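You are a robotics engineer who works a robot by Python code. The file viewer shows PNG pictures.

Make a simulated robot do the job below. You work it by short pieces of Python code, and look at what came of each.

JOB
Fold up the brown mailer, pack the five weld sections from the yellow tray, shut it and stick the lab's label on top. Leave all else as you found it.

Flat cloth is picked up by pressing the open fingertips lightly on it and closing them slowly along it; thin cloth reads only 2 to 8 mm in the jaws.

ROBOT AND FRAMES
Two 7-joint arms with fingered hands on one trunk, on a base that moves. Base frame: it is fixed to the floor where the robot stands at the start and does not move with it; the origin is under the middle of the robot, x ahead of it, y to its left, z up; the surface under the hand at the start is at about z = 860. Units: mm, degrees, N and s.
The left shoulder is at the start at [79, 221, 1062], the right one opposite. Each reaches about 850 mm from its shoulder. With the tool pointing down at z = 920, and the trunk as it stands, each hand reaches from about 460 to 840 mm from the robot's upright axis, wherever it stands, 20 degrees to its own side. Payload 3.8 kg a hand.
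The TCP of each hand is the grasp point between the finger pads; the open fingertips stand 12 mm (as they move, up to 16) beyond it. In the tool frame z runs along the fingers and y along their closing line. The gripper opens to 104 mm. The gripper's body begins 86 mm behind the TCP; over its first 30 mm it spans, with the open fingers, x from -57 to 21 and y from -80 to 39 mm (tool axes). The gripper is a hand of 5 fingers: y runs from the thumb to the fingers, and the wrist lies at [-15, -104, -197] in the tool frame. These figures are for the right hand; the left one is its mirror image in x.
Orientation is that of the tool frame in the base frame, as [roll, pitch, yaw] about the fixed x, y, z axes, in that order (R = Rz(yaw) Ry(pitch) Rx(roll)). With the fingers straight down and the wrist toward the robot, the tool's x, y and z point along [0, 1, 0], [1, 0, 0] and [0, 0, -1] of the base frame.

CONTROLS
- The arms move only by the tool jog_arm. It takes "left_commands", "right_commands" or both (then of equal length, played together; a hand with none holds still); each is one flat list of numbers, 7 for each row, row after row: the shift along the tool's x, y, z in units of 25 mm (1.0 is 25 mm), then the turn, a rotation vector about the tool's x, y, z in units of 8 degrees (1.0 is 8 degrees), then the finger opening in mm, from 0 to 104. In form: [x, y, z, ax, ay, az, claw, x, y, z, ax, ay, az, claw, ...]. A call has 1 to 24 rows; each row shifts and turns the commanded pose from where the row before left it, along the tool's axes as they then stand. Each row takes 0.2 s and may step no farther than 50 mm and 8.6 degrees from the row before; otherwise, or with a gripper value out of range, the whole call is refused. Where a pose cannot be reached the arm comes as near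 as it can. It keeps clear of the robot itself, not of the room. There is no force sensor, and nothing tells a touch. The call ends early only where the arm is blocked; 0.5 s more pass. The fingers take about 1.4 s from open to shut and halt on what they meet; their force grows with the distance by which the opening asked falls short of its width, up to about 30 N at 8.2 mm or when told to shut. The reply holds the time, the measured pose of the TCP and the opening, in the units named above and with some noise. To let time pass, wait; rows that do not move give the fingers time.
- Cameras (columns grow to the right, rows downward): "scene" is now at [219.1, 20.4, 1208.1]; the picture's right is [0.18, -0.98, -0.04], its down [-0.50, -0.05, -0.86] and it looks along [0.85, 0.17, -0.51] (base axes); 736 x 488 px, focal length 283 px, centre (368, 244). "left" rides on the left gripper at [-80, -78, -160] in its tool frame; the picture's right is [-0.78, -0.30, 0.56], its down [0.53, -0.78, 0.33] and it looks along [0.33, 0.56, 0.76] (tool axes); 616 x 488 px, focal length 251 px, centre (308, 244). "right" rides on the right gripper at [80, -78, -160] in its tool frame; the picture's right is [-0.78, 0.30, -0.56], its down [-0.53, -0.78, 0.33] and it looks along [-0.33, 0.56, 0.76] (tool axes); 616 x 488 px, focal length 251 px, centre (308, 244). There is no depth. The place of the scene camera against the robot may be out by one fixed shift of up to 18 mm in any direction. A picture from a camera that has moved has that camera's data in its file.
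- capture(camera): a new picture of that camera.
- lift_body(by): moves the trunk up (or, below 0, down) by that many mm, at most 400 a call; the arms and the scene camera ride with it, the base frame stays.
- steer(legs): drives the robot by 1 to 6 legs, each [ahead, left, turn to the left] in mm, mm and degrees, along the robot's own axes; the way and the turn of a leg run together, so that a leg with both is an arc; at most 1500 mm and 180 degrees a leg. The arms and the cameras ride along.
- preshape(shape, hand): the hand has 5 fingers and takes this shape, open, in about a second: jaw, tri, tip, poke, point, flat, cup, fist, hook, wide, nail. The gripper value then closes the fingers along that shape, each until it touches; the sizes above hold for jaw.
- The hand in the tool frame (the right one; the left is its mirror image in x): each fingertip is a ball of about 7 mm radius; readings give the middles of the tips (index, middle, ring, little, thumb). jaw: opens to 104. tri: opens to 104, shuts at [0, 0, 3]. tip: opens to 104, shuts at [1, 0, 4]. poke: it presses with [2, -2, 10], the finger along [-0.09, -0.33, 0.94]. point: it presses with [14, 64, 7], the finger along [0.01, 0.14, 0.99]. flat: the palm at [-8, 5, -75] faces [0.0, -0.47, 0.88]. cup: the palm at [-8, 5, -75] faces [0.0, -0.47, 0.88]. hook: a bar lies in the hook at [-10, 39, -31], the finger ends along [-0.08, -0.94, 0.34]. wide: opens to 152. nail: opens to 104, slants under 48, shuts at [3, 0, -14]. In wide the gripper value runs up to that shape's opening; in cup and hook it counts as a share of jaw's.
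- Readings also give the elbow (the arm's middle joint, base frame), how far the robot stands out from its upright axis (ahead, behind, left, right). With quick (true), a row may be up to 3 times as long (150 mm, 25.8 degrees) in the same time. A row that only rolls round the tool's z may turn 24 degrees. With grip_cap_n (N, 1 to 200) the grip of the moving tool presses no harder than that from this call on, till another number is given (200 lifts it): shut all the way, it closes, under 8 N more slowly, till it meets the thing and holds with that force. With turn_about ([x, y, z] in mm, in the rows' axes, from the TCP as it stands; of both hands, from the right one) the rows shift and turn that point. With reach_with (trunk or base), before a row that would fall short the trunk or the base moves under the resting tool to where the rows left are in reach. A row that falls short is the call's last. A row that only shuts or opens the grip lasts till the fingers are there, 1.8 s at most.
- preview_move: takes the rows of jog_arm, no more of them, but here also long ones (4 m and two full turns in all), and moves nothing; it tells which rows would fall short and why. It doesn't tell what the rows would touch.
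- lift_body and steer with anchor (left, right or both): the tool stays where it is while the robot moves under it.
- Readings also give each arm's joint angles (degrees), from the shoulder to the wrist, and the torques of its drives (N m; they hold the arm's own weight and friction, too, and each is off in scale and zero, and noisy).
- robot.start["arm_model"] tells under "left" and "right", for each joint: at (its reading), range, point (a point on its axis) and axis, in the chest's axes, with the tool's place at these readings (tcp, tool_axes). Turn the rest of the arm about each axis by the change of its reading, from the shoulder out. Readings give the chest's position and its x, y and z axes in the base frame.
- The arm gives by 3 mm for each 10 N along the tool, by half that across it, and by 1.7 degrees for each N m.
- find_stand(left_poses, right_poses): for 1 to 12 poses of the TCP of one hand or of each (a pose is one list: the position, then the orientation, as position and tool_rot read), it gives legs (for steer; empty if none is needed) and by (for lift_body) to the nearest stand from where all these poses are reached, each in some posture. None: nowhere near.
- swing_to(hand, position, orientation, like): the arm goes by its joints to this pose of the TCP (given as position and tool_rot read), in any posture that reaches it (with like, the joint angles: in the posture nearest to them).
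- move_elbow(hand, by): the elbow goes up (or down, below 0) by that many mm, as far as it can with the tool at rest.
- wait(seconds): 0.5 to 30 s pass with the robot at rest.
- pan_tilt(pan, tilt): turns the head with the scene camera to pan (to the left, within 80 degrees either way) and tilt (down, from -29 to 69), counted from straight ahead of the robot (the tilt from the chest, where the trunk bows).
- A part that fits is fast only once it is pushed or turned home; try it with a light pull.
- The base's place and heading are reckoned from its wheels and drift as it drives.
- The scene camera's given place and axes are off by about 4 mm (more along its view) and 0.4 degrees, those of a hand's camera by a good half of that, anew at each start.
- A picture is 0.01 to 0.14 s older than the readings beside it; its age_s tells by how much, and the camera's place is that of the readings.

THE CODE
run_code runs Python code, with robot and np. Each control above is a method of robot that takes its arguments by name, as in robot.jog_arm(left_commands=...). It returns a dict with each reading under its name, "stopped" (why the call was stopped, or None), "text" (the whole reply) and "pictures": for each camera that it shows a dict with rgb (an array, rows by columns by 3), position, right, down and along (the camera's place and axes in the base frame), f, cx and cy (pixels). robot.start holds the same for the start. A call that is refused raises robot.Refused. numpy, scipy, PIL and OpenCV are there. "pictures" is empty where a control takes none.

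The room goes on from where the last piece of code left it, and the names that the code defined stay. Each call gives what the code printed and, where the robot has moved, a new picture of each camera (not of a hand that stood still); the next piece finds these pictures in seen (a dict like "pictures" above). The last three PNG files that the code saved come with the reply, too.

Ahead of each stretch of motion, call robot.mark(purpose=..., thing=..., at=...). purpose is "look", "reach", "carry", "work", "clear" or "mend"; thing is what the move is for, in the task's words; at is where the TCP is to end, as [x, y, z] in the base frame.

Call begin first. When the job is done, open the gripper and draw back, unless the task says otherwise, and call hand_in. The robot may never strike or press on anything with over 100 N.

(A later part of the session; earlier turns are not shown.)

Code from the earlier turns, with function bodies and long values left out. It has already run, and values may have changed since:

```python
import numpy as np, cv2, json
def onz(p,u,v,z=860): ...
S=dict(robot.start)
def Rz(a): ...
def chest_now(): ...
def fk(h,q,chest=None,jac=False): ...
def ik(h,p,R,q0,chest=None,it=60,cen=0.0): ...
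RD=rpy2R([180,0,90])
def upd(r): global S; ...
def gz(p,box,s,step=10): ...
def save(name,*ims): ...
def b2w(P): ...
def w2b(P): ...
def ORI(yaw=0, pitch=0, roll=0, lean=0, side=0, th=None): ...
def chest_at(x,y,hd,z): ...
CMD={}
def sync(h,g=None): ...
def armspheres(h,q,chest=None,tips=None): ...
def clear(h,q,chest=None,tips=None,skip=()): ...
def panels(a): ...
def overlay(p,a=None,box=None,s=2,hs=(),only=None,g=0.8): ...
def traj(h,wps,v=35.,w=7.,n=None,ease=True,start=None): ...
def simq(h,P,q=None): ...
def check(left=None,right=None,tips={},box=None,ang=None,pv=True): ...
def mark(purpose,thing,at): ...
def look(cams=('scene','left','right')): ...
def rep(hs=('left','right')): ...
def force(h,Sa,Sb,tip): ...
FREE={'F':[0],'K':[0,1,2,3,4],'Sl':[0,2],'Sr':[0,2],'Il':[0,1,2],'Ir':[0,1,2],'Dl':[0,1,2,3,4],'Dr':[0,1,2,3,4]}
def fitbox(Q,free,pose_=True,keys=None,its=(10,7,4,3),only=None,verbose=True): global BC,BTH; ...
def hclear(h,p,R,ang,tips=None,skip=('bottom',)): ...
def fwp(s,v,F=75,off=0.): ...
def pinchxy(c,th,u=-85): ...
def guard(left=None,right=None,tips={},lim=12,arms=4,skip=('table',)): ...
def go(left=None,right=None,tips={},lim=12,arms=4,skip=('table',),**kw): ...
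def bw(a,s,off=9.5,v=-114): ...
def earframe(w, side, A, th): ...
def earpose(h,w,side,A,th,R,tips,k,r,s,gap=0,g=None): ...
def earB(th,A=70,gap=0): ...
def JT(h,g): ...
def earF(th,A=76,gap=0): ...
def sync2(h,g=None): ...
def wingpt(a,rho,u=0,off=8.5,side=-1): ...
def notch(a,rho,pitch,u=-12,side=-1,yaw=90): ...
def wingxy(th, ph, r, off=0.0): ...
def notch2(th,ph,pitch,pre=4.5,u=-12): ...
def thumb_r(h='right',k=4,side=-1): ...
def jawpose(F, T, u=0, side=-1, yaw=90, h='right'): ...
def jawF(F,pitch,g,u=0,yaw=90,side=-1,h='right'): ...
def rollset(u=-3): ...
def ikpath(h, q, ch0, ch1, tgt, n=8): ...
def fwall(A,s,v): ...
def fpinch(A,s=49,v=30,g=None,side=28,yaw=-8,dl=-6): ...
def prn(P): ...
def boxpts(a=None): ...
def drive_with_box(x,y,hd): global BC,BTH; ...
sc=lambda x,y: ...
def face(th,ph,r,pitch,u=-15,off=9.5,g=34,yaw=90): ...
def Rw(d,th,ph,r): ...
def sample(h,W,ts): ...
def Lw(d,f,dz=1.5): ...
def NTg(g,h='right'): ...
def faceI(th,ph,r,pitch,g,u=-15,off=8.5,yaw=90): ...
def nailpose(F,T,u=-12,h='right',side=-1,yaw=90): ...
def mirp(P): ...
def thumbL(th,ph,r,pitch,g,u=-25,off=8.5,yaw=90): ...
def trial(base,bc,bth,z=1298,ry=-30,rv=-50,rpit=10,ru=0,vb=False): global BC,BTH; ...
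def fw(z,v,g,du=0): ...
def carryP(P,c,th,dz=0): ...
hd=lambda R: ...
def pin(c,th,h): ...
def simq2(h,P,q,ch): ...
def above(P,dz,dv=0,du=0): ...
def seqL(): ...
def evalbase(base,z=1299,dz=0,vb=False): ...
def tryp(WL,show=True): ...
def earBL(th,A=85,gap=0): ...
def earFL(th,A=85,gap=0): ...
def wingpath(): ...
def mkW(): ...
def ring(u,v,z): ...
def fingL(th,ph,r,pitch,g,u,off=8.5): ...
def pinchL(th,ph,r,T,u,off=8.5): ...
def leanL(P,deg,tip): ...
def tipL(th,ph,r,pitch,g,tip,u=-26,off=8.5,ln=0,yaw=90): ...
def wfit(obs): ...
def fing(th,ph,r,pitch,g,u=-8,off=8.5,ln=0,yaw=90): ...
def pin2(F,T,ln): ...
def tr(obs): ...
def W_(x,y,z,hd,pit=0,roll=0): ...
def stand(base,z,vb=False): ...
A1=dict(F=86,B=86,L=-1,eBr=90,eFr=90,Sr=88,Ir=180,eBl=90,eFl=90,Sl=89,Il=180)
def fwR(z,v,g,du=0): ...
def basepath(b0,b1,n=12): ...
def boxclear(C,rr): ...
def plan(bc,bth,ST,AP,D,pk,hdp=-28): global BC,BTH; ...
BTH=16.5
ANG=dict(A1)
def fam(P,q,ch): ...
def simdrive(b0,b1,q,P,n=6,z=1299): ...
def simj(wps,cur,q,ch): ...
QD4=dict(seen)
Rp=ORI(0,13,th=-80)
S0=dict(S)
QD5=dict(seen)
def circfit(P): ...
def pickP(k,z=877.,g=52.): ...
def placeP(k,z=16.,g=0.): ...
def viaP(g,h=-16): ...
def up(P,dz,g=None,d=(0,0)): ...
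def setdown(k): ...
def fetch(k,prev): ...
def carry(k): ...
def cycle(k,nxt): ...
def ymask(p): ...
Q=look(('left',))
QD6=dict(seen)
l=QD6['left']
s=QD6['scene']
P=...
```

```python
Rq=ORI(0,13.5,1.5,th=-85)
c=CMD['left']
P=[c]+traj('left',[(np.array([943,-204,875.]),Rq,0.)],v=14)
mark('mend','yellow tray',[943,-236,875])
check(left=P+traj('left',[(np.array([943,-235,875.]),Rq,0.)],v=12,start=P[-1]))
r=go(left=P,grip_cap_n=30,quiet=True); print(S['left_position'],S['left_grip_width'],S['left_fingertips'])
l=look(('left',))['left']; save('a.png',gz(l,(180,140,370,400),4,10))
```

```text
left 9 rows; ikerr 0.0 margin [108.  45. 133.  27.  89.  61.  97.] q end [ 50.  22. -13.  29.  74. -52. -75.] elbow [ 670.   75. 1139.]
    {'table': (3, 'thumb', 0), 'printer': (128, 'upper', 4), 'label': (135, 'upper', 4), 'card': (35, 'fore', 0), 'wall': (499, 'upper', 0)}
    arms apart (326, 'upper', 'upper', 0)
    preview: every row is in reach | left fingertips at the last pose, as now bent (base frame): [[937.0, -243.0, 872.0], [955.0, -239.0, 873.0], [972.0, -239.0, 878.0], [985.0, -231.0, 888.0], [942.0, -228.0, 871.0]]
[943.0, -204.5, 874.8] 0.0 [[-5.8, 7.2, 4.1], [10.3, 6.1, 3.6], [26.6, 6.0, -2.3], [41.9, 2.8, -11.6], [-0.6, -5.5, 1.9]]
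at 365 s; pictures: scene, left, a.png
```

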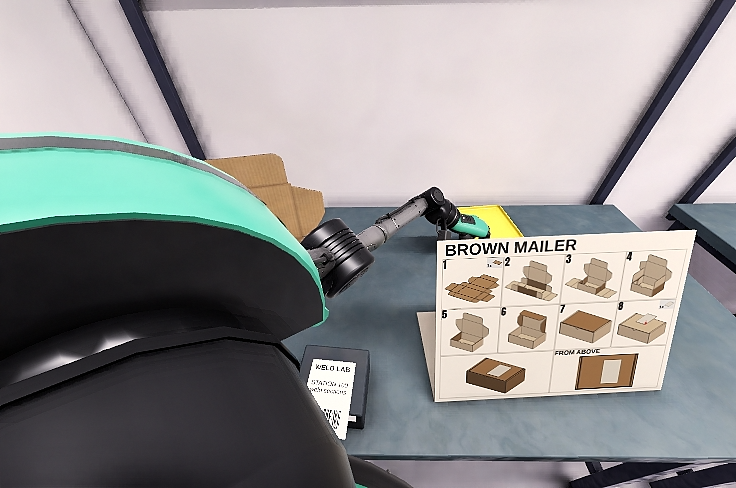

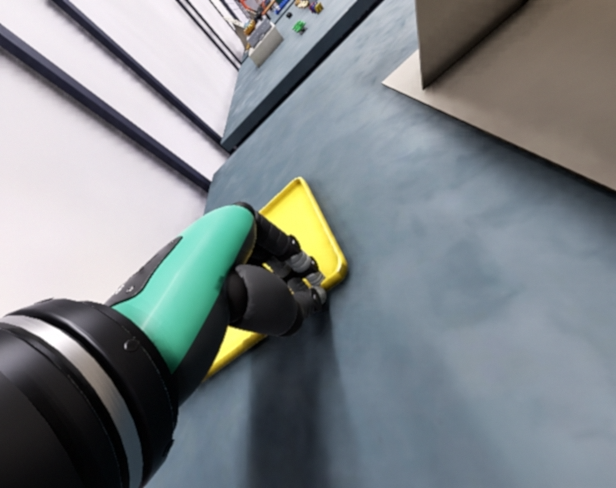

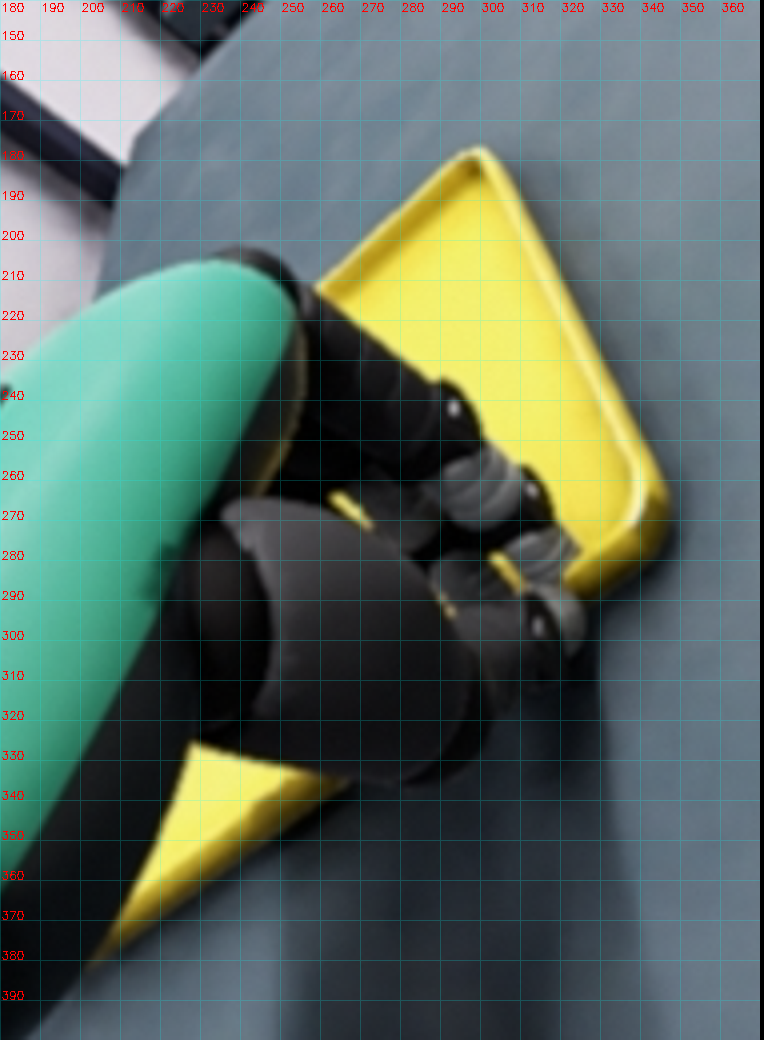

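```python
A=[onz(l,*uv,872.5) for uv in [(210,371),(252,335),(300,176.5),(259,211),(325,280)]]; print(np.round(A), np.degrees(np.arctan2(*(A[0]-A[4])[[1,0]])), np.degrees(np.arctan2(*(A[3]-A[2])[[1,0]])))
Rq2=ORI(0,14,3,th=-88)
P=traj('left',[(np.array([941,-238,875.]),Rq2,0.)],v=11)
check(left=P)
mark('carry','yellow tray',P[-1][0])
r=go(left=P,quiet=True,lim=20); print(S['left_position'],S['left_grip_width'],S['left_joint angles'])
Q=look(('left','scene')); l=Q['left']; save('a.png',gz(l,(180,140,370,400),4,10)); save('b.png',gz(Q['scene'],(450,190,550,250),6,10),gz(QD4['scene'],(450,190,550,250),6,10))
```

```text
[[1074. -178.  872.]
 [1018. -194.  872.]
 [ 945. -376.  872.]
 [1020. -370.  872.]
 [ 933. -210.  872.]] 12.867649648689907 4.619500177865286
left 5 rows; ikerr 0.0 margin [109.  44. 134.  25.  89.  61.  93.] q end [ 51.  21. -13.  27.  75. -53. -79.] elbow [ 671.   71. 1142.]
    {'table': (4, 'thumb', 0), 'printer': (130, 'upper', 0), 'label': (136, 'upper', 0), 'card': (32, 'fore', 4), 'wall': (499, 'upper', 0)}
    arms apart (326, 'upper', 'upper', 0)
    preview: every row is in reach | left fingertips at the last pose, as now bent (base frame): [[936.0, -245.0, 872.0], [953.0, -243.0, 874.0], [969.0, -241.0, 880.0], [983.0, -235.0, 889.0], [941.0, -233.0, 873.0]]
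[942.8, -238.0, 874.7] 0.0 [50.8, 21.2, -12.6, 27.0, 74.4, -52.6, -78.9]
at 367 s; pictures: scene, left, a.png, b.png
```

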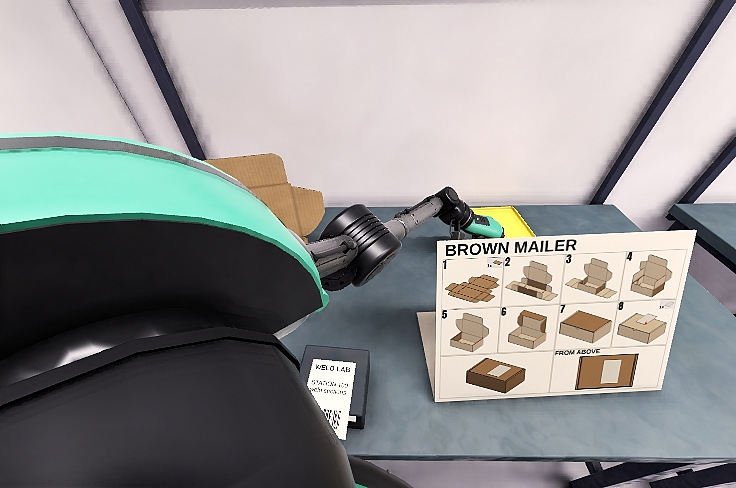

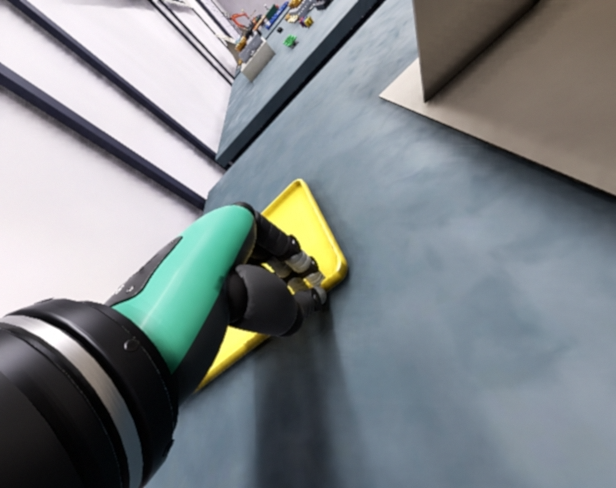

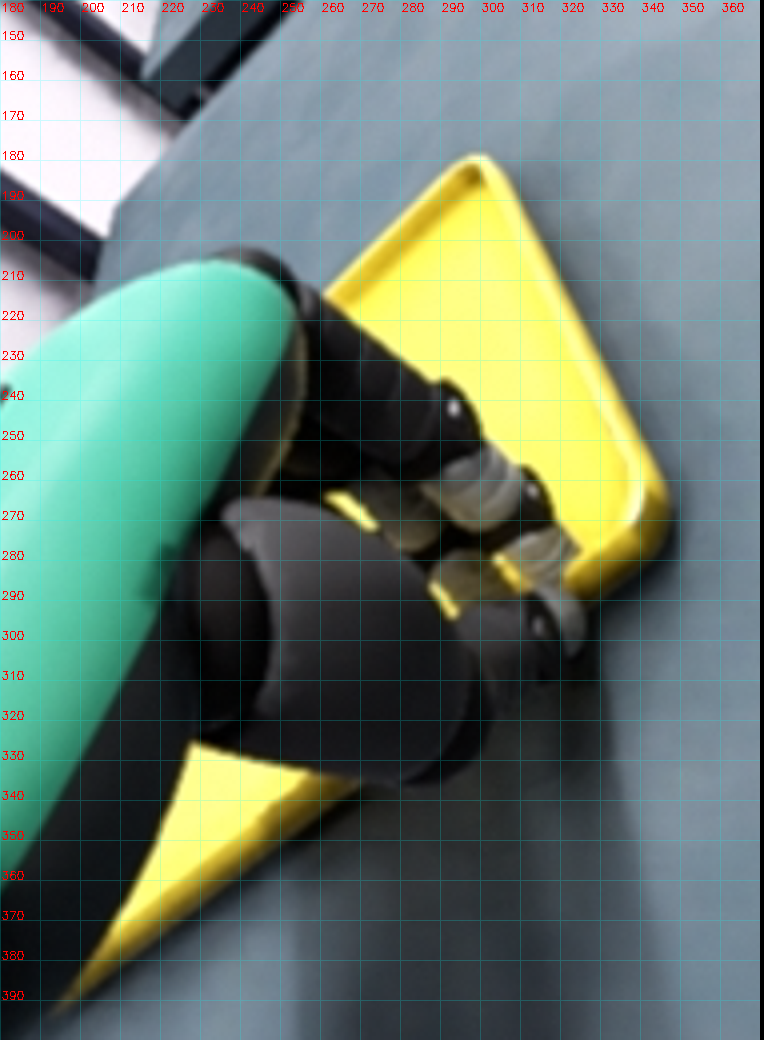

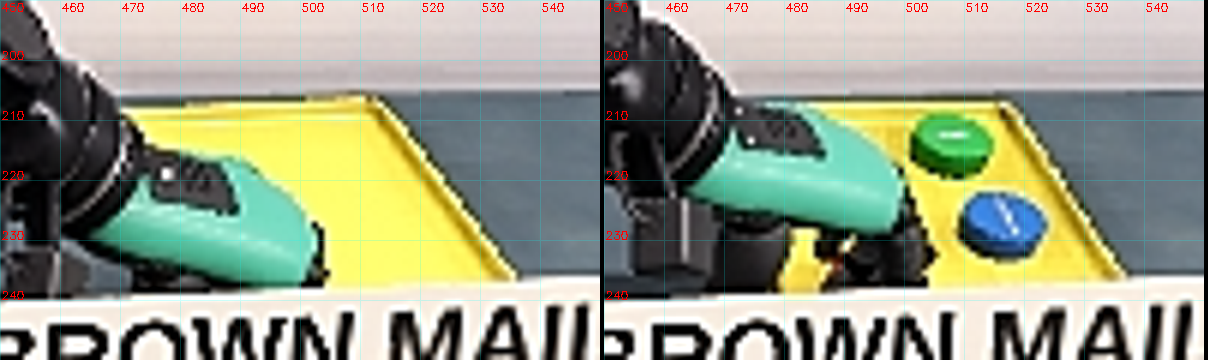

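```python
print(FREE); print(RD)
for k,V in panels(dict(A1,L=0)).items(): print(k,V.round(1).tolist())
```

```text
{'F': [3], 'K': [0, 1, 2, 3, 4], 'Sl': [0, 2], 'Sr': [0, 2], 'Il': [0, 1, 2], 'Ir': [0, 1, 2], 'Dl': [0, 1, 2, 3, 4], 'Dr': [0, 1, 2, 3, 4], 'eFl': [1, 2, 3], 'eFr': [1, 2, 3], 'eBl': [1, 2, 3], 'eBr': [1, 2, 3]}
[[ 0.  1.  0.]
 [ 1. -0. -0.]
 [ 0.  0. -1.]]
bottom [[-79.5, -122.5, 1.5], [79.5, -122.5, 1.5], [79.5, 122.5, 1.5], [-79.5, 122.5, 1.5]]
F [[-84.9, -120.0, 79.3], [-79.5, -120.0, 1.5], [-79.5, 120.0, 1.5], [-84.9, 120.0, 79.3]]
B [[79.5, -120.0, 1.5], [84.9, -120.0, 79.3], [84.9, 120.0, 79.3], [79.5, 120.0, 1.5]]
L [[84.9, -112.5, 79.3], [95.7, -112.5, 233.4], [95.7, 112.5, 233.4], [84.9, 112.5, 79.3]]
K [[95.7, -107.5, 233.4], [99.5, -107.5, 287.3], [100.7, -96.0, 305.3], [100.7, 96.0, 305.3], [99.5, 107.5, 287.3], [95.7, 107.5, 233.4]]
eFl [[-79.7, 120.0, 4.5], [-4.4, 120.0, 9.8], [-8.4, 120.0, 67.1], [-34.7, 120.0, 78.3], [-84.8, 120.0, 77.8]]
eBl [[79.7, 120.0, 4.5], [4.4, 120.0, 9.8], [8.4, 120.0, 67.1], [34.7, 120.0, 78.3], [84.8, 120.0, 77.8]]
Sl [[-81.0, 122.5, 1.5], [-81.0, 123.9, 80.0], [81.0, 123.9, 80.0], [81.0, 122.5, 1.5]]
spl [[-77.5, 123.9, 80.0], [-77.5, 117.4, 80.1], [77.5, 117.4, 80.1], [77.5, 123.9, 80.0]]
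Il [[-77.5, 117.4, 80.1], [-74.0, 116.0, 3.1], [74.0, 116.0, 3.1], [77.5, 117.4, 80.1]]
Dl [[85.0, 112.5, 80.8], [85.5, 133.0, 87.8], [87.1, 158.0, 109.7], [89.7, 181.5, 147.6], [93.6, 181.5, 203.5], [95.2, 112.5, 226.5]]
eFr [[-79.7, -120.0, 4.5], [-4.4, -120.0, 9.8], [-8.4, -120.0, 67.1], [-34.7, -120.0, 78.3], [-84.8, -120.0, 77.8]]
eBr [[79.7, -120.0, 4.5], [4.4, -120.0, 9.8], [8.4, -120.0, 67.1], [34.7, -120.0, 78.3], [84.8, -120.0, 77.8]]
Sr [[-81.0, -122.5, 1.5], [-81.0, -125.2, 80.0], [81.0, -125.2, 80.0], [81.0, -122.5, 1.5]]
spr [[-77.5, -125.2, 80.0], [-77.5, -118.7, 80.2], [77.5, -118.7, 80.2], [77.5, -125.2, 80.0]]
Ir [[-77.5, -118.7, 80.2], [-74.0, -116.1, 3.2], [74.0, -116.1, 3.2], [77.5, -118.7, 80.2]]
Dr [[85.0, -112.5, 80.8], [85.5, -133.0, 87.8], [87.1, -158.0, 109.7], [89.7, -181.5, 147.6], [93.6, -181.5, 203.5], [95.2, -112.5, 226.5]]
at 367 s; pictures: none, as the robot has not moved
```

```python
def lidf(lam,B=None):
    B=np.radians(ANG['B'] if B is None else B); l=np.radians(lam)
    return np.array([79.5+78*np.cos(B),0,1.5+78*np.sin(B)]),np.array([-np.sin(l),0,np.cos(l)]),np.array([-np.cos(l),0,-np.sin(l)])
def flapP(h,lam,phi,al,be=72,s=119,d=38,g=0.,back=0.):
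    sg=1 if h=='left' else -1; H,es,n=lidf(lam); f=np.radians(phi); ev=np.array([0,sg,0.])
    ed=np.cos(f)*ev+np.sin(f)*n; eo=-np.cos(f)*n+np.sin(f)*ev; b=np.radians(be); a=np.radians(al)
    z0=-np.cos(b)*ed-np.sin(b)*es; x=np.cross(eo,z0); z=np.cos(a)*z0+np.sin(a)*eo; y=np.cross(z,x)
    R=Rz(BTH)@np.c_[x,y,z]; X=H+ev*112.5+es*s+ed*d-z0*back
    return (b2w(X)-R@np.array([0,0,3.5]),R,g)
def angs(lam,phi,K=0): return dict(ANG,L=lam+90-ANG['B'],Dl=phi,Dr=phi,K=K)
def bestq(h,P,ch,seeds):
    o=[]
    for q in seeds:
        q,e,a,pts=ik(h,P[0],P[1],np.array(q,float),ch,it=120,cen=3.)
        if e<1 and a<1: o.append(q)
    return o
SEQ=[(-3,0,10,35),(-3,0,10,0),(-3,25,3,0),(-3,50,-6,0),(-3,75,-14,0),(-2,96,-20,0),(15,96,-20,0),(32,94,-20,0),(50,92,-20,0),(50,92,-20,40)]
for stand in [(245,200,14),(250,190,16),(235,230,10)]:
  ch=chest_at(*stand,1299); print(stand)
  SPH={}
  for h,seed in (('left',[40,30,-30,70,30,-50,0]),('right',[40,30,-30,70,30,-50,0])):
    q=np.array(seed,float); SPH[h]=[]
    for lam,phi,al,bk in SEQ:
        P=flapP(h,lam,phi,al,back=bk); q,e,a,pts=ik(h,P[0],P[1],q,ch); cl=clear(h,q,ch,tips=JT(h,2)); SPH[h].append(armspheres(h,q,ch,JT(h,2)))
        print('  ',h[0],lam,phi,q.round(),round(e),pts[3].round(),'wr',w2b(pts[5]).round(),cl['card'][0],cl['wall'][0],{k:v for k,v in hclear(h,P[0],P[1],angs(lam,phi),tips=JT(h,2)).items() if k[0]!='D' and v[0]<15})
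  print('  apart',[round((np.linalg.norm(A[0][:,None]-B[0][None],axis=2)-A[1][:,None]-B[1][None]).min()) for A,B in zip(SPH['left'],SPH['right'])])
```

```text
(245, 200, 14)
   l -3 0 [ 48.  21. -21.  82.  32. -72.  29.] 0 [ 393.  563. 1128.] wr [-36. 231. 405.] 500 101 {}
   l -3 0 [ 45.  20. -22.  81.  30. -69.  29.] 0 [ 386.  557. 1115.] wr [-38. 220. 371.] 482 107 {}
   l -3 25 [ 45.  15. -25.  84.  12. -84.  55.] 0 [ 399.  534. 1113.] wr [-51. 166. 387.] 460 131 {}
   l -3 50 [ 49.   8. -25.  80.   2. -98.  74.] 0 [ 423.  502. 1122.] wr [-42. 124. 401.] 462 164 {}
   l -3 75 [  52.    1.  -22.   73.   -6. -107.   94.] 0 [ 442.  469. 1134.] wr [-28.  93. 409.] 440 199 {}
   l -2 96 [  53.   -5.  -19.   68.  -11. -112.  112.] 0 [ 451.  443. 1142.] wr [-21.  70. 411.] 423 225 {}
   l 15 96 [  34.    0.  -25.   95.  -17. -104.  119.] 0 [ 383.  451. 1068.] wr [-114.   70.  365.] 387 211 {}
   l 32 94 [ 18.   8. -30. 108. -26. -88. 130.] 0 [ 303.  468. 1027.] wr [-190.   75.  294.] 375 189 {}
   l 50 92 [  6.  14. -36. 108. -45. -68. 150.] 0 [ 236.  483. 1014.] wr [-244.   79.  198.] 372 168 {'eFl': (7, 'f3'), 'Sl': (4, 'f3'), 'spl': (4, 'f3'), 'Il': (6, 'f3')}
   l 50 92 [  1.  16. -37. 116. -47. -72. 149.] 0 [ 210.  486. 1013.] wr [-281.   78.  213.] 375 164 {}
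   r -3 0 [ 51.  19. -23.  76.  34. -71.  25.] 0 [ 555.  -37. 1137.] wr [ -36. -231.  405.] 53 516 {}
   r -3 0 [ 48.  18. -24.  76.  32. -67.  25.] 0 [ 546.  -34. 1124.] wr [ -38. -220.  371.] 50 506 {}
   r -3 25 [ 48.  14. -26.  80.  13. -81.  52.] 0 [ 544.  -12. 1120.] wr [ -51. -166.  387.] 79 465 {}
   r -3 50 [ 51.   7. -26.  76.   3. -95.  72.] 0 [ 548.   25. 1130.] wr [ -42. -124.  401.] 99 447 {}
   r -3 75 [  54.   -0.  -24.   69.   -4. -105.   92.] 0 [ 549.   62. 1143.] wr [-28. -93. 409.] 122 448 {}
   r -2 96 [  55.   -6.  -21.   65.   -9. -109.  111.] 0 [ 544.   88. 1150.] wr [-21. -70. 411.] 143 439 {}
   r 15 96 [  36.    0.  -26.   93.  -15. -102.  118.] 0 [ 489.   45. 1072.] wr [-114.  -70.  365.] 134 457 {}
   r 32 94 [ 19.   8. -31. 107. -24. -85. 128.] 0 [ 427.   -9. 1029.] wr [-190.  -75.  294.] 150 477 {}
   r 50 92 [  6.  14. -35. 107. -43. -64. 148.] 0 [ 373.  -54. 1015.] wr [-244.  -79.  198.] 163 491 {'eFr': (7, 'f3'), 'Sr': (4, 'f3'), 'spr': (4, 'f3'), 'Ir': (6, 'f3')}
   r 50 92 [  1.  17. -36. 116. -44. -68. 147.] 0 [ 351.  -70. 1014.] wr [-281.  -78.  213.] 181 498 {}
  apart [214, 192, 120, 97, 98, 54, 54, 62, 70, 69]
(250, 190, 16)
   l -3 0 [ 49.  20. -22.  80.  32. -72.  27.] 0 [ 392.  554. 1131.] wr [-36. 231. 405.] 500 110 {}
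   l -3 0 [ 46.  19. -23.  79.  31. -68.  28.] 0 [ 385.  547. 1118.] wr [-38. 220. 371.] 482 116 {}
   l -3 25 [ 46.  15. -26.  83.  12. -83.  54.] 0 [ 397.  526. 1115.] wr [-51. 166. 387.] 460 139 {}
   l -3 50 [ 50.   7. -26.  78.   2. -97.  74.] 0 [ 421.  495. 1125.] wr [-42. 124. 401.] 462 171 {}
   l -3 75 [  53.    0.  -23.   72.   -5. -106.   93.] 0 [ 440.  463. 1137.] wr [-28.  93. 409.] 440 205 {}
   l -2 96 [  54.   -6.  -20.   67.  -10. -111.  112.] 0 [ 449.  437. 1144.] wr [-21.  70. 411.] 423 231 {}
   l 15 96 [  35.    0.  -25.   94.  -16. -104.  118.] 0 [ 380.  445. 1069.] wr [-114.   70.  365.] 387 218 {}
   l 32 94 [ 18.   8. -31. 108. -25. -87. 129.] 0 [ 300.  460. 1027.] wr [-190.   75.  294.] 375 197 {}
   l 50 92 [  6.  14. -36. 108. -45. -66. 149.] 0 [ 232.  473. 1014.] wr [-244.   79.  198.] 372 179 {'eFl': (7, 'f3'), 'Sl': (4, 'f3'), 'spl': (4, 'f3'), 'Il': (6, 'f3')}
   l 50 92 [  1.  16. -37. 116. -46. -70. 148.] 0 [ 204.  475. 1013.] wr [-281.   78.  213.] 375 174 {}
   r -3 0 [ 49.  20. -22.  80.  33. -72.  27.] 0 [ 563.  -46. 1131.] wr [ -36. -231.  405.] 44 516 {}
   r -3 0 [ 46.  20. -23.  79.  31. -68.  27.] 0 [ 554.  -43. 1118.] wr [ -38. -220.  371.] 42 506 {}
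   r -3 25 [ 46.  15. -26.  83.  13. -83.  54.] 0 [ 553.  -19. 1115.] wr [ -51. -166.  387.] 71 465 {}
   r -3 50 [ 49.   8. -26.  79.   2. -97.  73.] 0 [ 556.   19. 1124.] wr [ -42. -124.  401.] 88 447 {}
   r -3 75 [  52.    1.  -23.   72.   -5. -106.   93.] 0 [ 556.   57. 1136.] wr [-28. -93. 409.] 112 448 {}
   r -2 96 [  54.   -5.  -20.   67.  -10. -111.  111.] 0 [ 550.   84. 1143.] wr [-21. -70. 411.] 134 439 {}
   r 15 96 [  34.    1.  -25.   94.  -16. -104.  118.] 0 [ 496.   40. 1069.] wr [-114.  -71.  365.] 125 457 {}
   r 32 94 [ 18.   8. -30. 108. -25. -87. 129.] 0 [ 435.  -14. 1027.] wr [-190.  -75.  294.] 141 477 {}
   r 50 92 [  6.  15. -35. 108. -44. -66. 149.] 0 [ 383.  -61. 1014.] wr [-244.  -79.  198.] 155 491 {'eFr': (7, 'f3'), 'Sr': (4, 'f3'), 'spr': (4, 'f3'), 'Ir': (6, 'f3')}
   r 50 92 [  1.  17. -36. 117. -46. -70. 148.] 0 [ 361.  -78. 1013.] wr [-281.  -78.  213.] 174 498 {}
  apart [214, 192, 120, 97, 98, 54, 54, 62, 70, 69]
(235, 230, 10)
   l -3 0 [ 45.  23. -20.  86.  29. -74.  33.] 0 [ 398.  587. 1121.] wr [-36. 231. 405.] 500 77 {}
   l -3 0 [ 42.  22. -21.  85.  27. -70.  34.] 0 [ 391.  581. 1109.] wr [-38. 220. 371.] 482 83 {}
   l -3 25 [ 44.  16. -24.  87.   9. -86.  58.] 0 [ 406.  554. 1107.] wr [-51. 166. 387.] 460 111 {}
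   l -3 50 [  47.    8.  -24.   82.   -1. -100.   77.] 0 [ 429.  520. 1117.] wr [-42. 124. 401.] 462 147 {}
   l -3 75 [  51.    1.  -21.   74.   -8. -109.   96.] 0 [ 447.  485. 1130.] wr [-28.  93. 409.] 440 183 {}
   l -2 96 [  52.   -5.  -18.   69.  -13. -113.  114.] 0 [ 455.  458. 1138.] wr [-21.  70. 411.] 423 200 {}
   l 15 96 [  34.   -0.  -24.   95.  -20. -106.  121.] 0 [ 388.  468. 1066.] wr [-114.   70.  365.] 387 196 {}
   l 32 94 [ 18.   7. -31. 108. -29. -91. 132.] 0 [ 312.  488. 1026.] wr [-190.   75.  294.] 375 169 {}
   l 50 92 [  6.  14. -37. 107. -48. -73. 153.] 0 [ 249.  509. 1014.] wr [-244.   79.  198.] 372 143 {'eFl': (7, 'f3'), 'Sl': (4, 'f3'), 'spl': (4, 'f3'), 'Il': (6, 'f3')}
   l 50 92 [  2.  15. -39. 115. -50. -76. 151.] 0 [ 224.  512. 1012.] wr [-281.   78.  213.] 375 139 {}
   r -3 0 [ 54.  17. -24.  70.  37. -68.  19.] 0 [ 538.  -14. 1150.] wr [ -36. -231.  405.] 71 516 {}
   r -3 0 [ 51.  16. -25.  69.  35. -65.  20.] 0 [ 529.  -11. 1136.] wr [ -38. -220.  371.] 68 506 {}
   r -3 25 [ 51.  13. -28.  75.  16. -78.  49.] 0 [ 527.    6. 1131.] wr [ -51. -166.  387.] 98 465 {}
   r -3 50 [ 53.   6. -28.  72.   6. -92.  70.] 0 [ 532.   40. 1140.] wr [ -42. -124.  401.] 123 447 {}
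   r -3 75 [  56.   -1.  -26.   65.   -1. -102.   90.] 0 [ 534.   75. 1153.] wr [-28. -93. 409.] 144 448 {}
   r -2 96 [  57.   -6.  -22.   61.   -6. -106.  109.] 0 [ 531.  100. 1160.] wr [-21. -70. 411.] 164 439 {}
   r 15 96 [  37.    1.  -26.   90.  -12. -100.  116.] 0 [ 475.   56. 1078.] wr [-114.  -70.  365.] 153 457 {}
   r 32 94 [ 21.   9. -31. 105. -20. -83. 125.] 0 [ 410.    6. 1032.] wr [-190.  -75.  294.] 170 477 {}
   r 50 92 [  7.  15. -34. 106. -40. -60. 145.] 0 [ 350.  -33. 1016.] wr [-244.  -79.  198.] 179 491 {'eFr': (7, 'f3'), 'Sr': (4, 'f3'), 'spr': (4, 'f3'), 'Ir': (6, 'f3')}
   r 50 92 [  2.  17. -34. 115. -41. -63. 144.] 0 [ 326.  -51. 1015.] wr [-281.  -78.  213.] 189 498 {}
  apart [214, 192, 120, 97, 98, 54, 54, 62, 70, 69]
at 367 s; pictures: none, as the robot has not moved
```

```python
ST2=(246,198,14); b0=S['robot x, y, heading']; ch0=chest_now()
def rel(b,ahead,left,z): return np.array([b[0],b[1],0])+Rz(b[2])@np.array([ahead,left,z])
c=CMD['left']
AP2=(np.array([775,185,1010.]),ORI(0,8,th=-12),30.)
PLw=[(c[0],c[1],10.),(c[0]+[0,0,3],c[1],18.)]
PLw+=traj('left',[(c[0]+[-2,4,24],c[1],22.),(np.array([905,-70,930.]),ORI(0,10,th=-62),26.),(np.array([835,100,985.]),ORI(0,8,th=-30),30.),AP2],v=36,start=PLw[-1])
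RS=(rel(b0,480,-190,1200),ORI(0,22,th=b0[2]+8),30.)
PRw=traj('right',[RS],n=len(PLw))
check(left=PLw,right=PRw,box=True)
ql=simq('left',PLw)[-1][0]; qr_=simq('right',PRw)[-1][0]
for b in basepath(b0,ST2,8):
    ch=chest_at(*b,1299); ql,e,a,pts=ik('left',AP2[0],AP2[1],ql,ch); cl=clear('left',ql,ch); cr=clear('right',qr_,ch)
    A=armspheres('left',ql,ch); B=armspheres('right',qr_,ch)
    print(np.round(b),'edge',round((477.5-0.096*b[1]-b[0])/1.005),ql.round(),round(e),pts[3].round(),'L',cl['wall'][0],cl['printer'][0],boxclear(*A[:2]),'R',cr['card'],cr['printer'][0],boxclear(*B[:2]),'apart',round((np.linalg.norm(A[0][:,None]-B[0][None],axis=2)-A[1][:,None]-B[1][None]).min()))
print(fk('right',qr_,ch)[0].round())
```

```text
left 17 rows; ikerr 9.4 margin [16. 40. 94.  1. 90. 50. 94.] q end [-50.  17.  53. 143.  36. -65.  21.] elbow [ 383.  388. 1113.]
    {'table': (4, 'thumb', 0), 'printer': (99, 'upper', 5), 'label': (106, 'upper', 5), 'card': (33, 'fore', 0), 'wall': (275, 'upper', 15)}
right 17 rows; ikerr 0.0 margin [ 90.  68. 107.   8. 103.  40. 124.] q end [ 45.  63. -31. 134.  42. -75.  48.] elbow [  19. -396. 1208.]
    {'table': (164, 'f0', 0), 'printer': (444, 'cam', 0), 'label': (446, 'cam', 0), 'card': (247, 'f0', 0), 'wall': (776, 'upper', 0)}
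    arms apart (326, 'upper', 'upper', 0)
    box left {}
    box right {}
    preview: left hand would fall short: row 17 (row 17: joint 4 at its end (1 is at the shoulder); short by 13.0 mm and 2.0 degrees; the last pose is in reach with the trunk moved by 50.0 mm; with reach_with the robot looks for a place from which the rows are in reach) | left fingertips at the last pose, as now bent (base frame): [[782.0, 178.0, 1007.0], [785.0, 195.0, 1007.0], [787.0, 211.0, 1013.0], [786.0, 2
[276.  49. -39.] edge 196 [-40.  29.  38. 143.  25. -71.  30.] 4 [ 409.  426. 1097.] L 239 154 (58, 'Sr') R (215, 'f0') 489 (645, 'Sr') apart 326
[280.  71. -32.] edge 190 [-27.  38.  20. 140.  19. -76.  37.] 0 [ 437.  456. 1089.] L 211 151 (60, 'Sr') R (153, 'f0') 457 (595, 'Sr') apart 326
[282.  94. -24.] edge 186 [ -8.  44.  -2. 135.  17. -79.  42.] 0 [ 462.  475. 1085.] L 194 151 (60, 'Sr') R (101, 'f0') 421 (539, 'Sr') apart 303
[280. 116. -16.] edge 185 [ 11.  39. -21. 127.  14. -81.  41.] 0 [ 468.  475. 1074.] L 194 151 (60, 'Sr') R (72, 'f0') 370 (470, 'Dr') apart 248
[276. 138.  -9.] edge 187 [ 23.  30. -33. 119.  12. -82.  38.] 0 [ 461.  465. 1064.] L 204 151 (60, 'Sr') R (56, 'thumb') 323 (388, 'Dr') apart 197
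[269. 159.  -1.] edge 193 [ 31.  19. -41. 109.  10. -80.  36.] 0 [ 448.  455. 1065.] L 213 151 (60, 'Sr') R (49, 'thumb') 286 (312, 'Dr') apart 152
[259. 179.   6.] edge 201 [ 38.   9. -47.  98.  10. -77.  33.] 0 [ 432.  445. 1075.] L 222 151 (60, 'Sr') R (86, 'thumb') 265 (249, 'Dr') apart 87
[246. 198.  14.] edge 211 [ 43.  -2. -52.  86.  10. -73.  31.] 0 [ 413.  434. 1093.] L 232 151 (60, 'Sr') R (158, 'thumb') 263 (195, 'K') apart 46
[ 753.  126. 1201.]
at 367 s; pictures: scene
```

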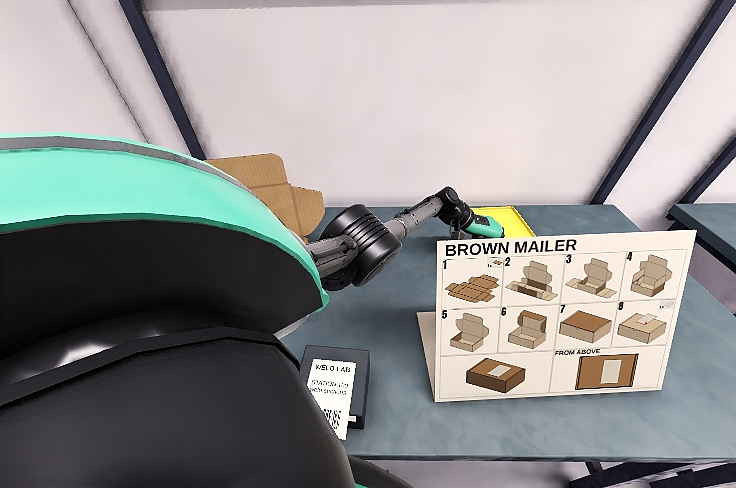

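```python
def legs_(pts,b=None):
    b=b or S['robot x, y, heading']; o=[]
    for t in pts:
        dt=t[2]-b[2]; d=Rz(-(b[2]+dt/2))@np.array([t[0]-b[0],t[1]-b[1],0.]); k=1 if abs(dt)<.1 else np.radians(dt/2)/np.sin(np.radians(dt/2))
        o.append([float(d[0]*k),float(d[1]*k),float(dt)]); b=t
    return o
AP2=(b2w((-12,-30,128)),ORI(0,4,th=4),30.)
PLw=[(c[0],c[1],10.),(c[0]+[0,0,3],c[1],18.)]
PLw+=traj('left',[(c[0]+[-2,4,24],c[1],22.),(np.array([910,-70,930.]),ORI(0,10,th=-62),26.),(np.array([850,120,978.]),ORI(0,5,th=-26),30.),AP2],v=38,start=PLw[-1])
RS=(rel(b0,480,-215,1200),ORI(0,22,th=b0[2]+8),30.)
PRw=traj('right',[RS],n=len(PLw))
check(left=PLw,right=PRw,box=True)
ql=simq('left',PLw)[-1][0]; qr_=simq('right',PRw)[-1][0]
MID=(245,112,-16)
for b in basepath(b0,MID,4)+basepath(MID,ST2,4):
    ch=chest_at(*b,1299); ql,e,a,pts=ik('left',AP2[0],AP2[1],ql,ch); cl=clear('left',ql,ch); cr=clear('right',qr_,ch)
    A=armspheres('left',ql,ch); B=armspheres('right',qr_,ch)
    print(np.round(b),'edge',round((477.5-0.096*b[1]-b[0])/1.005),ql.round(),round(e),pts[3].round(),'L',cl['wall'][0],cl['printer'][0],boxclear(*A[:2]),'R',cr['card'],cr['printer'][0],boxclear(*B[:2]),'apart',round((np.linalg.norm(A[0][:,None]-B[0][None],axis=2)-A[1][:,None]-B[1][None]).min()))
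print(fk('right',qr_,ch)[0].round())
```

```text
left 19 rows; ikerr 0.0 margin [13. 34. 83.  9. 90. 50. 94.] q end [-53.  11.  64. 135.  39. -65.  22.] elbow [ 351.  385. 1122.]
    {'table': (4, 'thumb', 0), 'printer': (100, 'upper', 5), 'label': (108, 'upper', 5), 'card': (33, 'fore', 0), 'wall': (271, 'upper', 15)}
right 19 rows; ikerr 0.0 margin [ 90.  66. 107.   8. 103.  46. 125.] q end [ 42.  69. -28. 134.  46. -69.  47.] elbow [  -9. -389. 1227.]
    {'table': (165, 'f0', 0), 'printer': (444, 'cam', 0), 'label': (447, 'cam', 0), 'card': (247, 'f0', 0), 'wall': (776, 'upper', 0)}
    arms apart (326, 'upper', 'upper', 0)
    box left {}
    box right {}
    preview: every row is in reach | left fingertips at the last pose, as now bent (base frame): [[796.0, 306.0, 986.0], [794.0, 323.0, 986.0], [792.0, 339.0, 992.0], [787.0, 354.0, 1002.0], [783.0, 311.0, 987.0]] | right fingertips at the last pose, as now bent (base frame): [[465.0, -479.0, 1207.0], [455.0, -493.0, 1208.0], [444.0, -505.0, 1212.0], [432.0, -515.0, 1223.0], [422.0, -452.0, 1188.0]]
[267.  50. -39.] edge 205 [-44.  23.  52. 134.  31. -70.  29.] 0 [ 367.  428. 1104.] L 234 186 (62, 'L') R (239, 'f0') 501 (669, 'Sr') apart 326
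[262.  72. -31.] edge 207 [-34.  35.  37. 131.  25. -74.  35.] 0 [ 387.  466. 1096.] L 197 186 (62, 'L') R (180, 'f0') 471 (621, 'Sr') apart 326
[255.  92. -24.] edge 213 [-18.  45.  17. 126.  23. -76.  42.] 0 [ 405.  499. 1099.] L 166 186 (62, 'L') R (131, 'f0') 436 (568, 'Sr') apart 326
[245. 112. -16.] edge 221 [  4.  47.  -6. 118.  21. -78.  44.] 0 [ 415.  512. 1098.] L 153 186 (62, 'L') R (94, 'f0') 387 (501, 'Sr') apart 326
[249. 133.  -8.] edge 214 [ 19.  39. -22. 113.  18. -80.  43.] 0 [ 418.  510. 1086.] L 156 186 (62, 'L') R (69, 'f1') 337 (424, 'Dr') apart 324
[251. 155.  -1.] edge 210 [ 29.  29. -32. 106.  14. -81.  40.] 0 [ 415.  502. 1078.] L 164 186 (62, 'L') R (51, 'thumb') 295 (341, 'Dr') apart 263
[250. 177.   6.] edge 210 [ 36.  19. -40.  97.  12. -80.  39.] 0 [ 408.  494. 1080.] L 171 186 (62, 'L') R (66, 'thumb') 269 (268, 'Dr') apart 186
[246. 198.  14.] edge 211 [ 42.   8. -46.  88.  10. -77.  37.] 0 [ 399.  485. 1090.] L 180 186 (62, 'L') R (137, 'thumb') 264 (207, 'K') apart 109
[ 759.  102. 1201.]
at 367 s; pictures: scene
```

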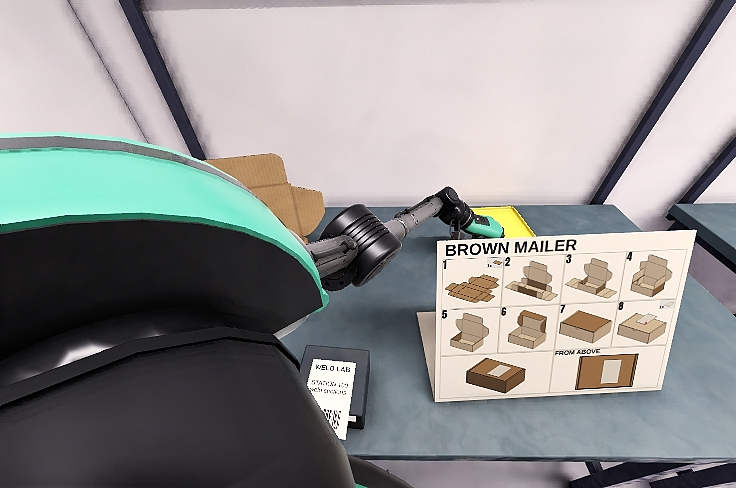

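```python
mark('clear','yellow tray',AP2[0])
r=go(left=PLw,right=PRw,lim=20)
```

```text
L box [-11.3 -28.1 128.1] err [ 0.8  2.1 -0.4] [0.6 1.8 0.6] rot [ 0.  -0.3 -0. ] g 29.9 q [-49.   9.  65. 134.  38. -66.  18.] elb [ 351.  374. 1110.]
    tips [  8.9 -38.7 125.9] [ 13.4 -21.8 125.6] [ 15.9  -5.5 130. ] [ 20.6   9.2 142.3] [-32.7 -22.3 123.1] tq [-3.78, 3.94, 4.66, 4.87, -0.29, 0.83, -0.02]
R box [-559.9 -684.3  340.7] err [-0.8  0.   2. ] [-0.1  0.2  2.4] rot [ 0.1  0.2 -0.3] g 30.7 q [ 41.  69. -27. 134.  46. -70.  47.] elb [  -6. -389. 1227.]
    tips [-541.6 -699.5  346. ] [-555.6 -709.4  345.8] [-570.8 -717.7  349.2] [-583.5 -724.   361.1] [-572.1 -667.5  329.7] tq [9.19, 7.01, 6.84, 0.95, -0.69, 0.68, 0.12]
t 371.0 chest [253.6, 45.1, 1300.3]
at 371 s; pictures: scene, right, left
```

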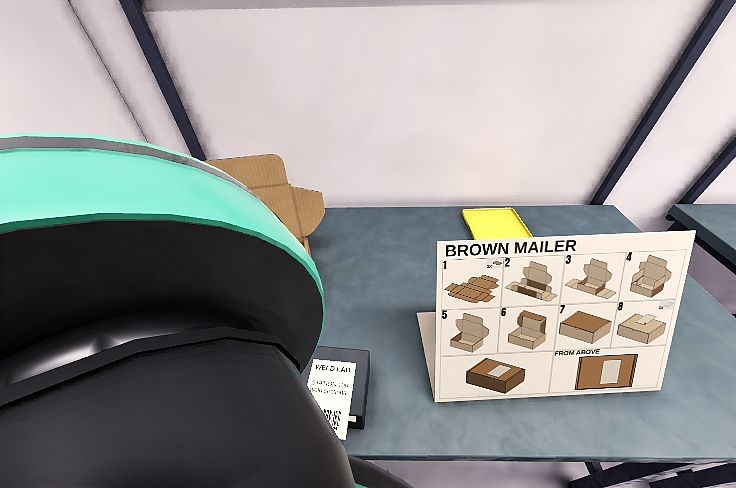

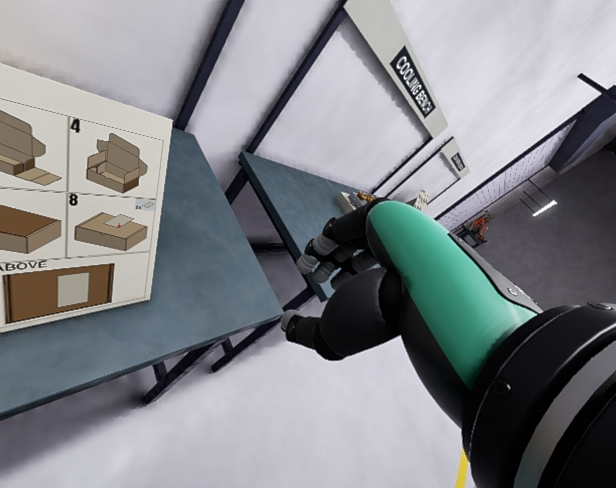

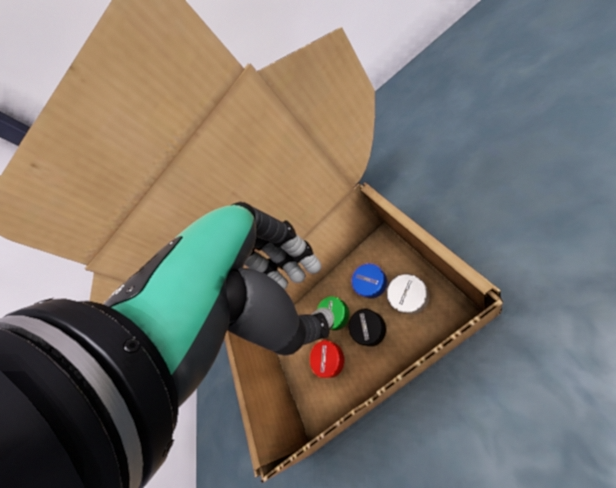

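```python
QE0=dict(seen)
mark('reach','brown mailer lid',AP2[0])
upd(robot.pan_tilt(pan=0,tilt=40))
r=upd(robot.steer(legs=legs_([MID,ST2]),anchor='left')); sync('left',30.); sync('right',30.)
print(r['stopped'],S['robot x, y, heading']); rep()
```

```text
None [247.5, 200.0, 15.0]
L box [ -9.9 -18.9 126.7] err [0. 0. 0.] [0.4 0.5 1.5] rot [0. 0. 0.] g 29.9 q [ 37.   4. -40.  89.   5. -78.  32.] elb [ 387.  469. 1076.]
    tips [ 10.4 -29.1 124.5] [ 14.6 -12.2 124.1] [ 16.9   4.1 128.5] [ 21.4  19.  140.7] [-31.5 -13.5 121.7] tq [13.71, -3.86, 2.7, 6.68, -0.39, 0.83, 0.06]
R box [ -88.4 -214.1  340.1] err [0. 0. 0.] [0.4 0.4 1. ] rot [0. 0. 0.] g 30.7 q [ 42.  69. -27. 134.  46. -70.  47.] elb [ 482. -243. 1224.]
    tips [ -66.3 -205.3  345.4] [ -64.2 -222.2  345.3] [ -64.1 -239.5  348.6] [ -64.6 -253.8  360.5] [-108.9 -216.9  329.1] tq [9.86, 6.21, 6.78, 0.73, -0.7, 0.63, 0.1]
t 381.9 chest [224.5, 193.9, 1299.2]
at 382 s; pictures: scene, right, left
```

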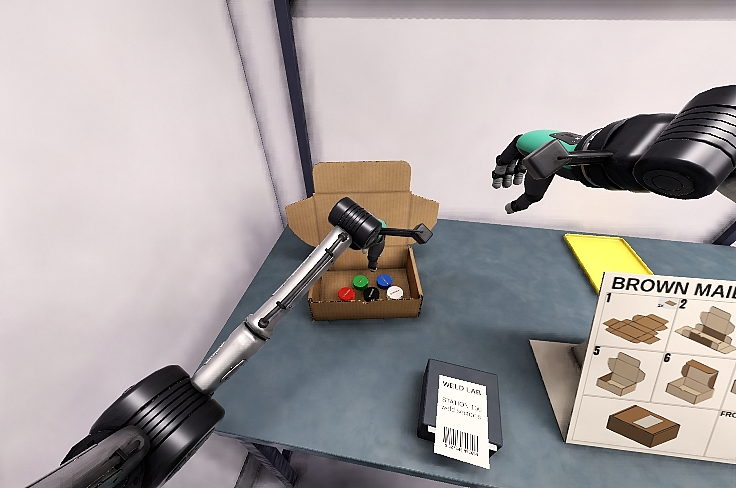

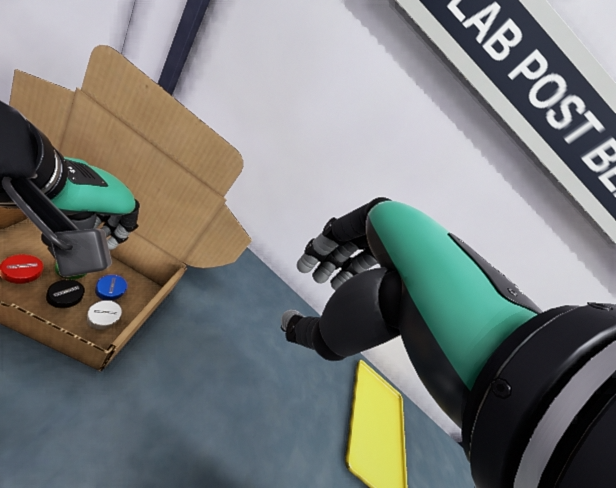

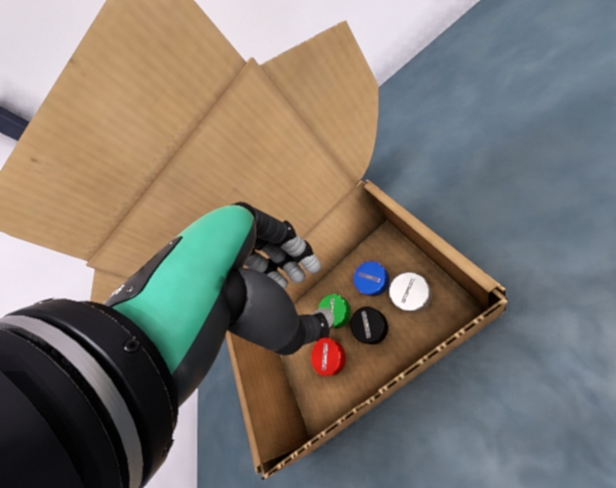

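```python
QE1=dict(seen); Q=QE1
ANG.update(A1); BC=np.array([788.,351.]); BTH=16.3
fitbox(Q,['L'],its=(9,6,4,3))
save('a.png',overlay(Q['right'],box=(0,30,270,390),s=3))
save('b.png',overlay(Q['left'],box=(0,0,520,488),s=2))
save('c.png',overlay(Q['scene'],box=(270,145,455,335),s=5.5))
```

```text
fit [788.1 347.7] 17.24 {'F': 86, 'B': 86, 'L': -1.2, 'eBr': 90, 'eFr': 90, 'Sr': 88, 'Ir': 180, 'eBl': 90, 'eFl': 90, 'Sl': 89, 'Il': 180} n {'scene': 127, 'right': 122, 'left': 56} med 0.63 {'L': 0}
at 382 s; pictures: a.png, b.png, c.png
```

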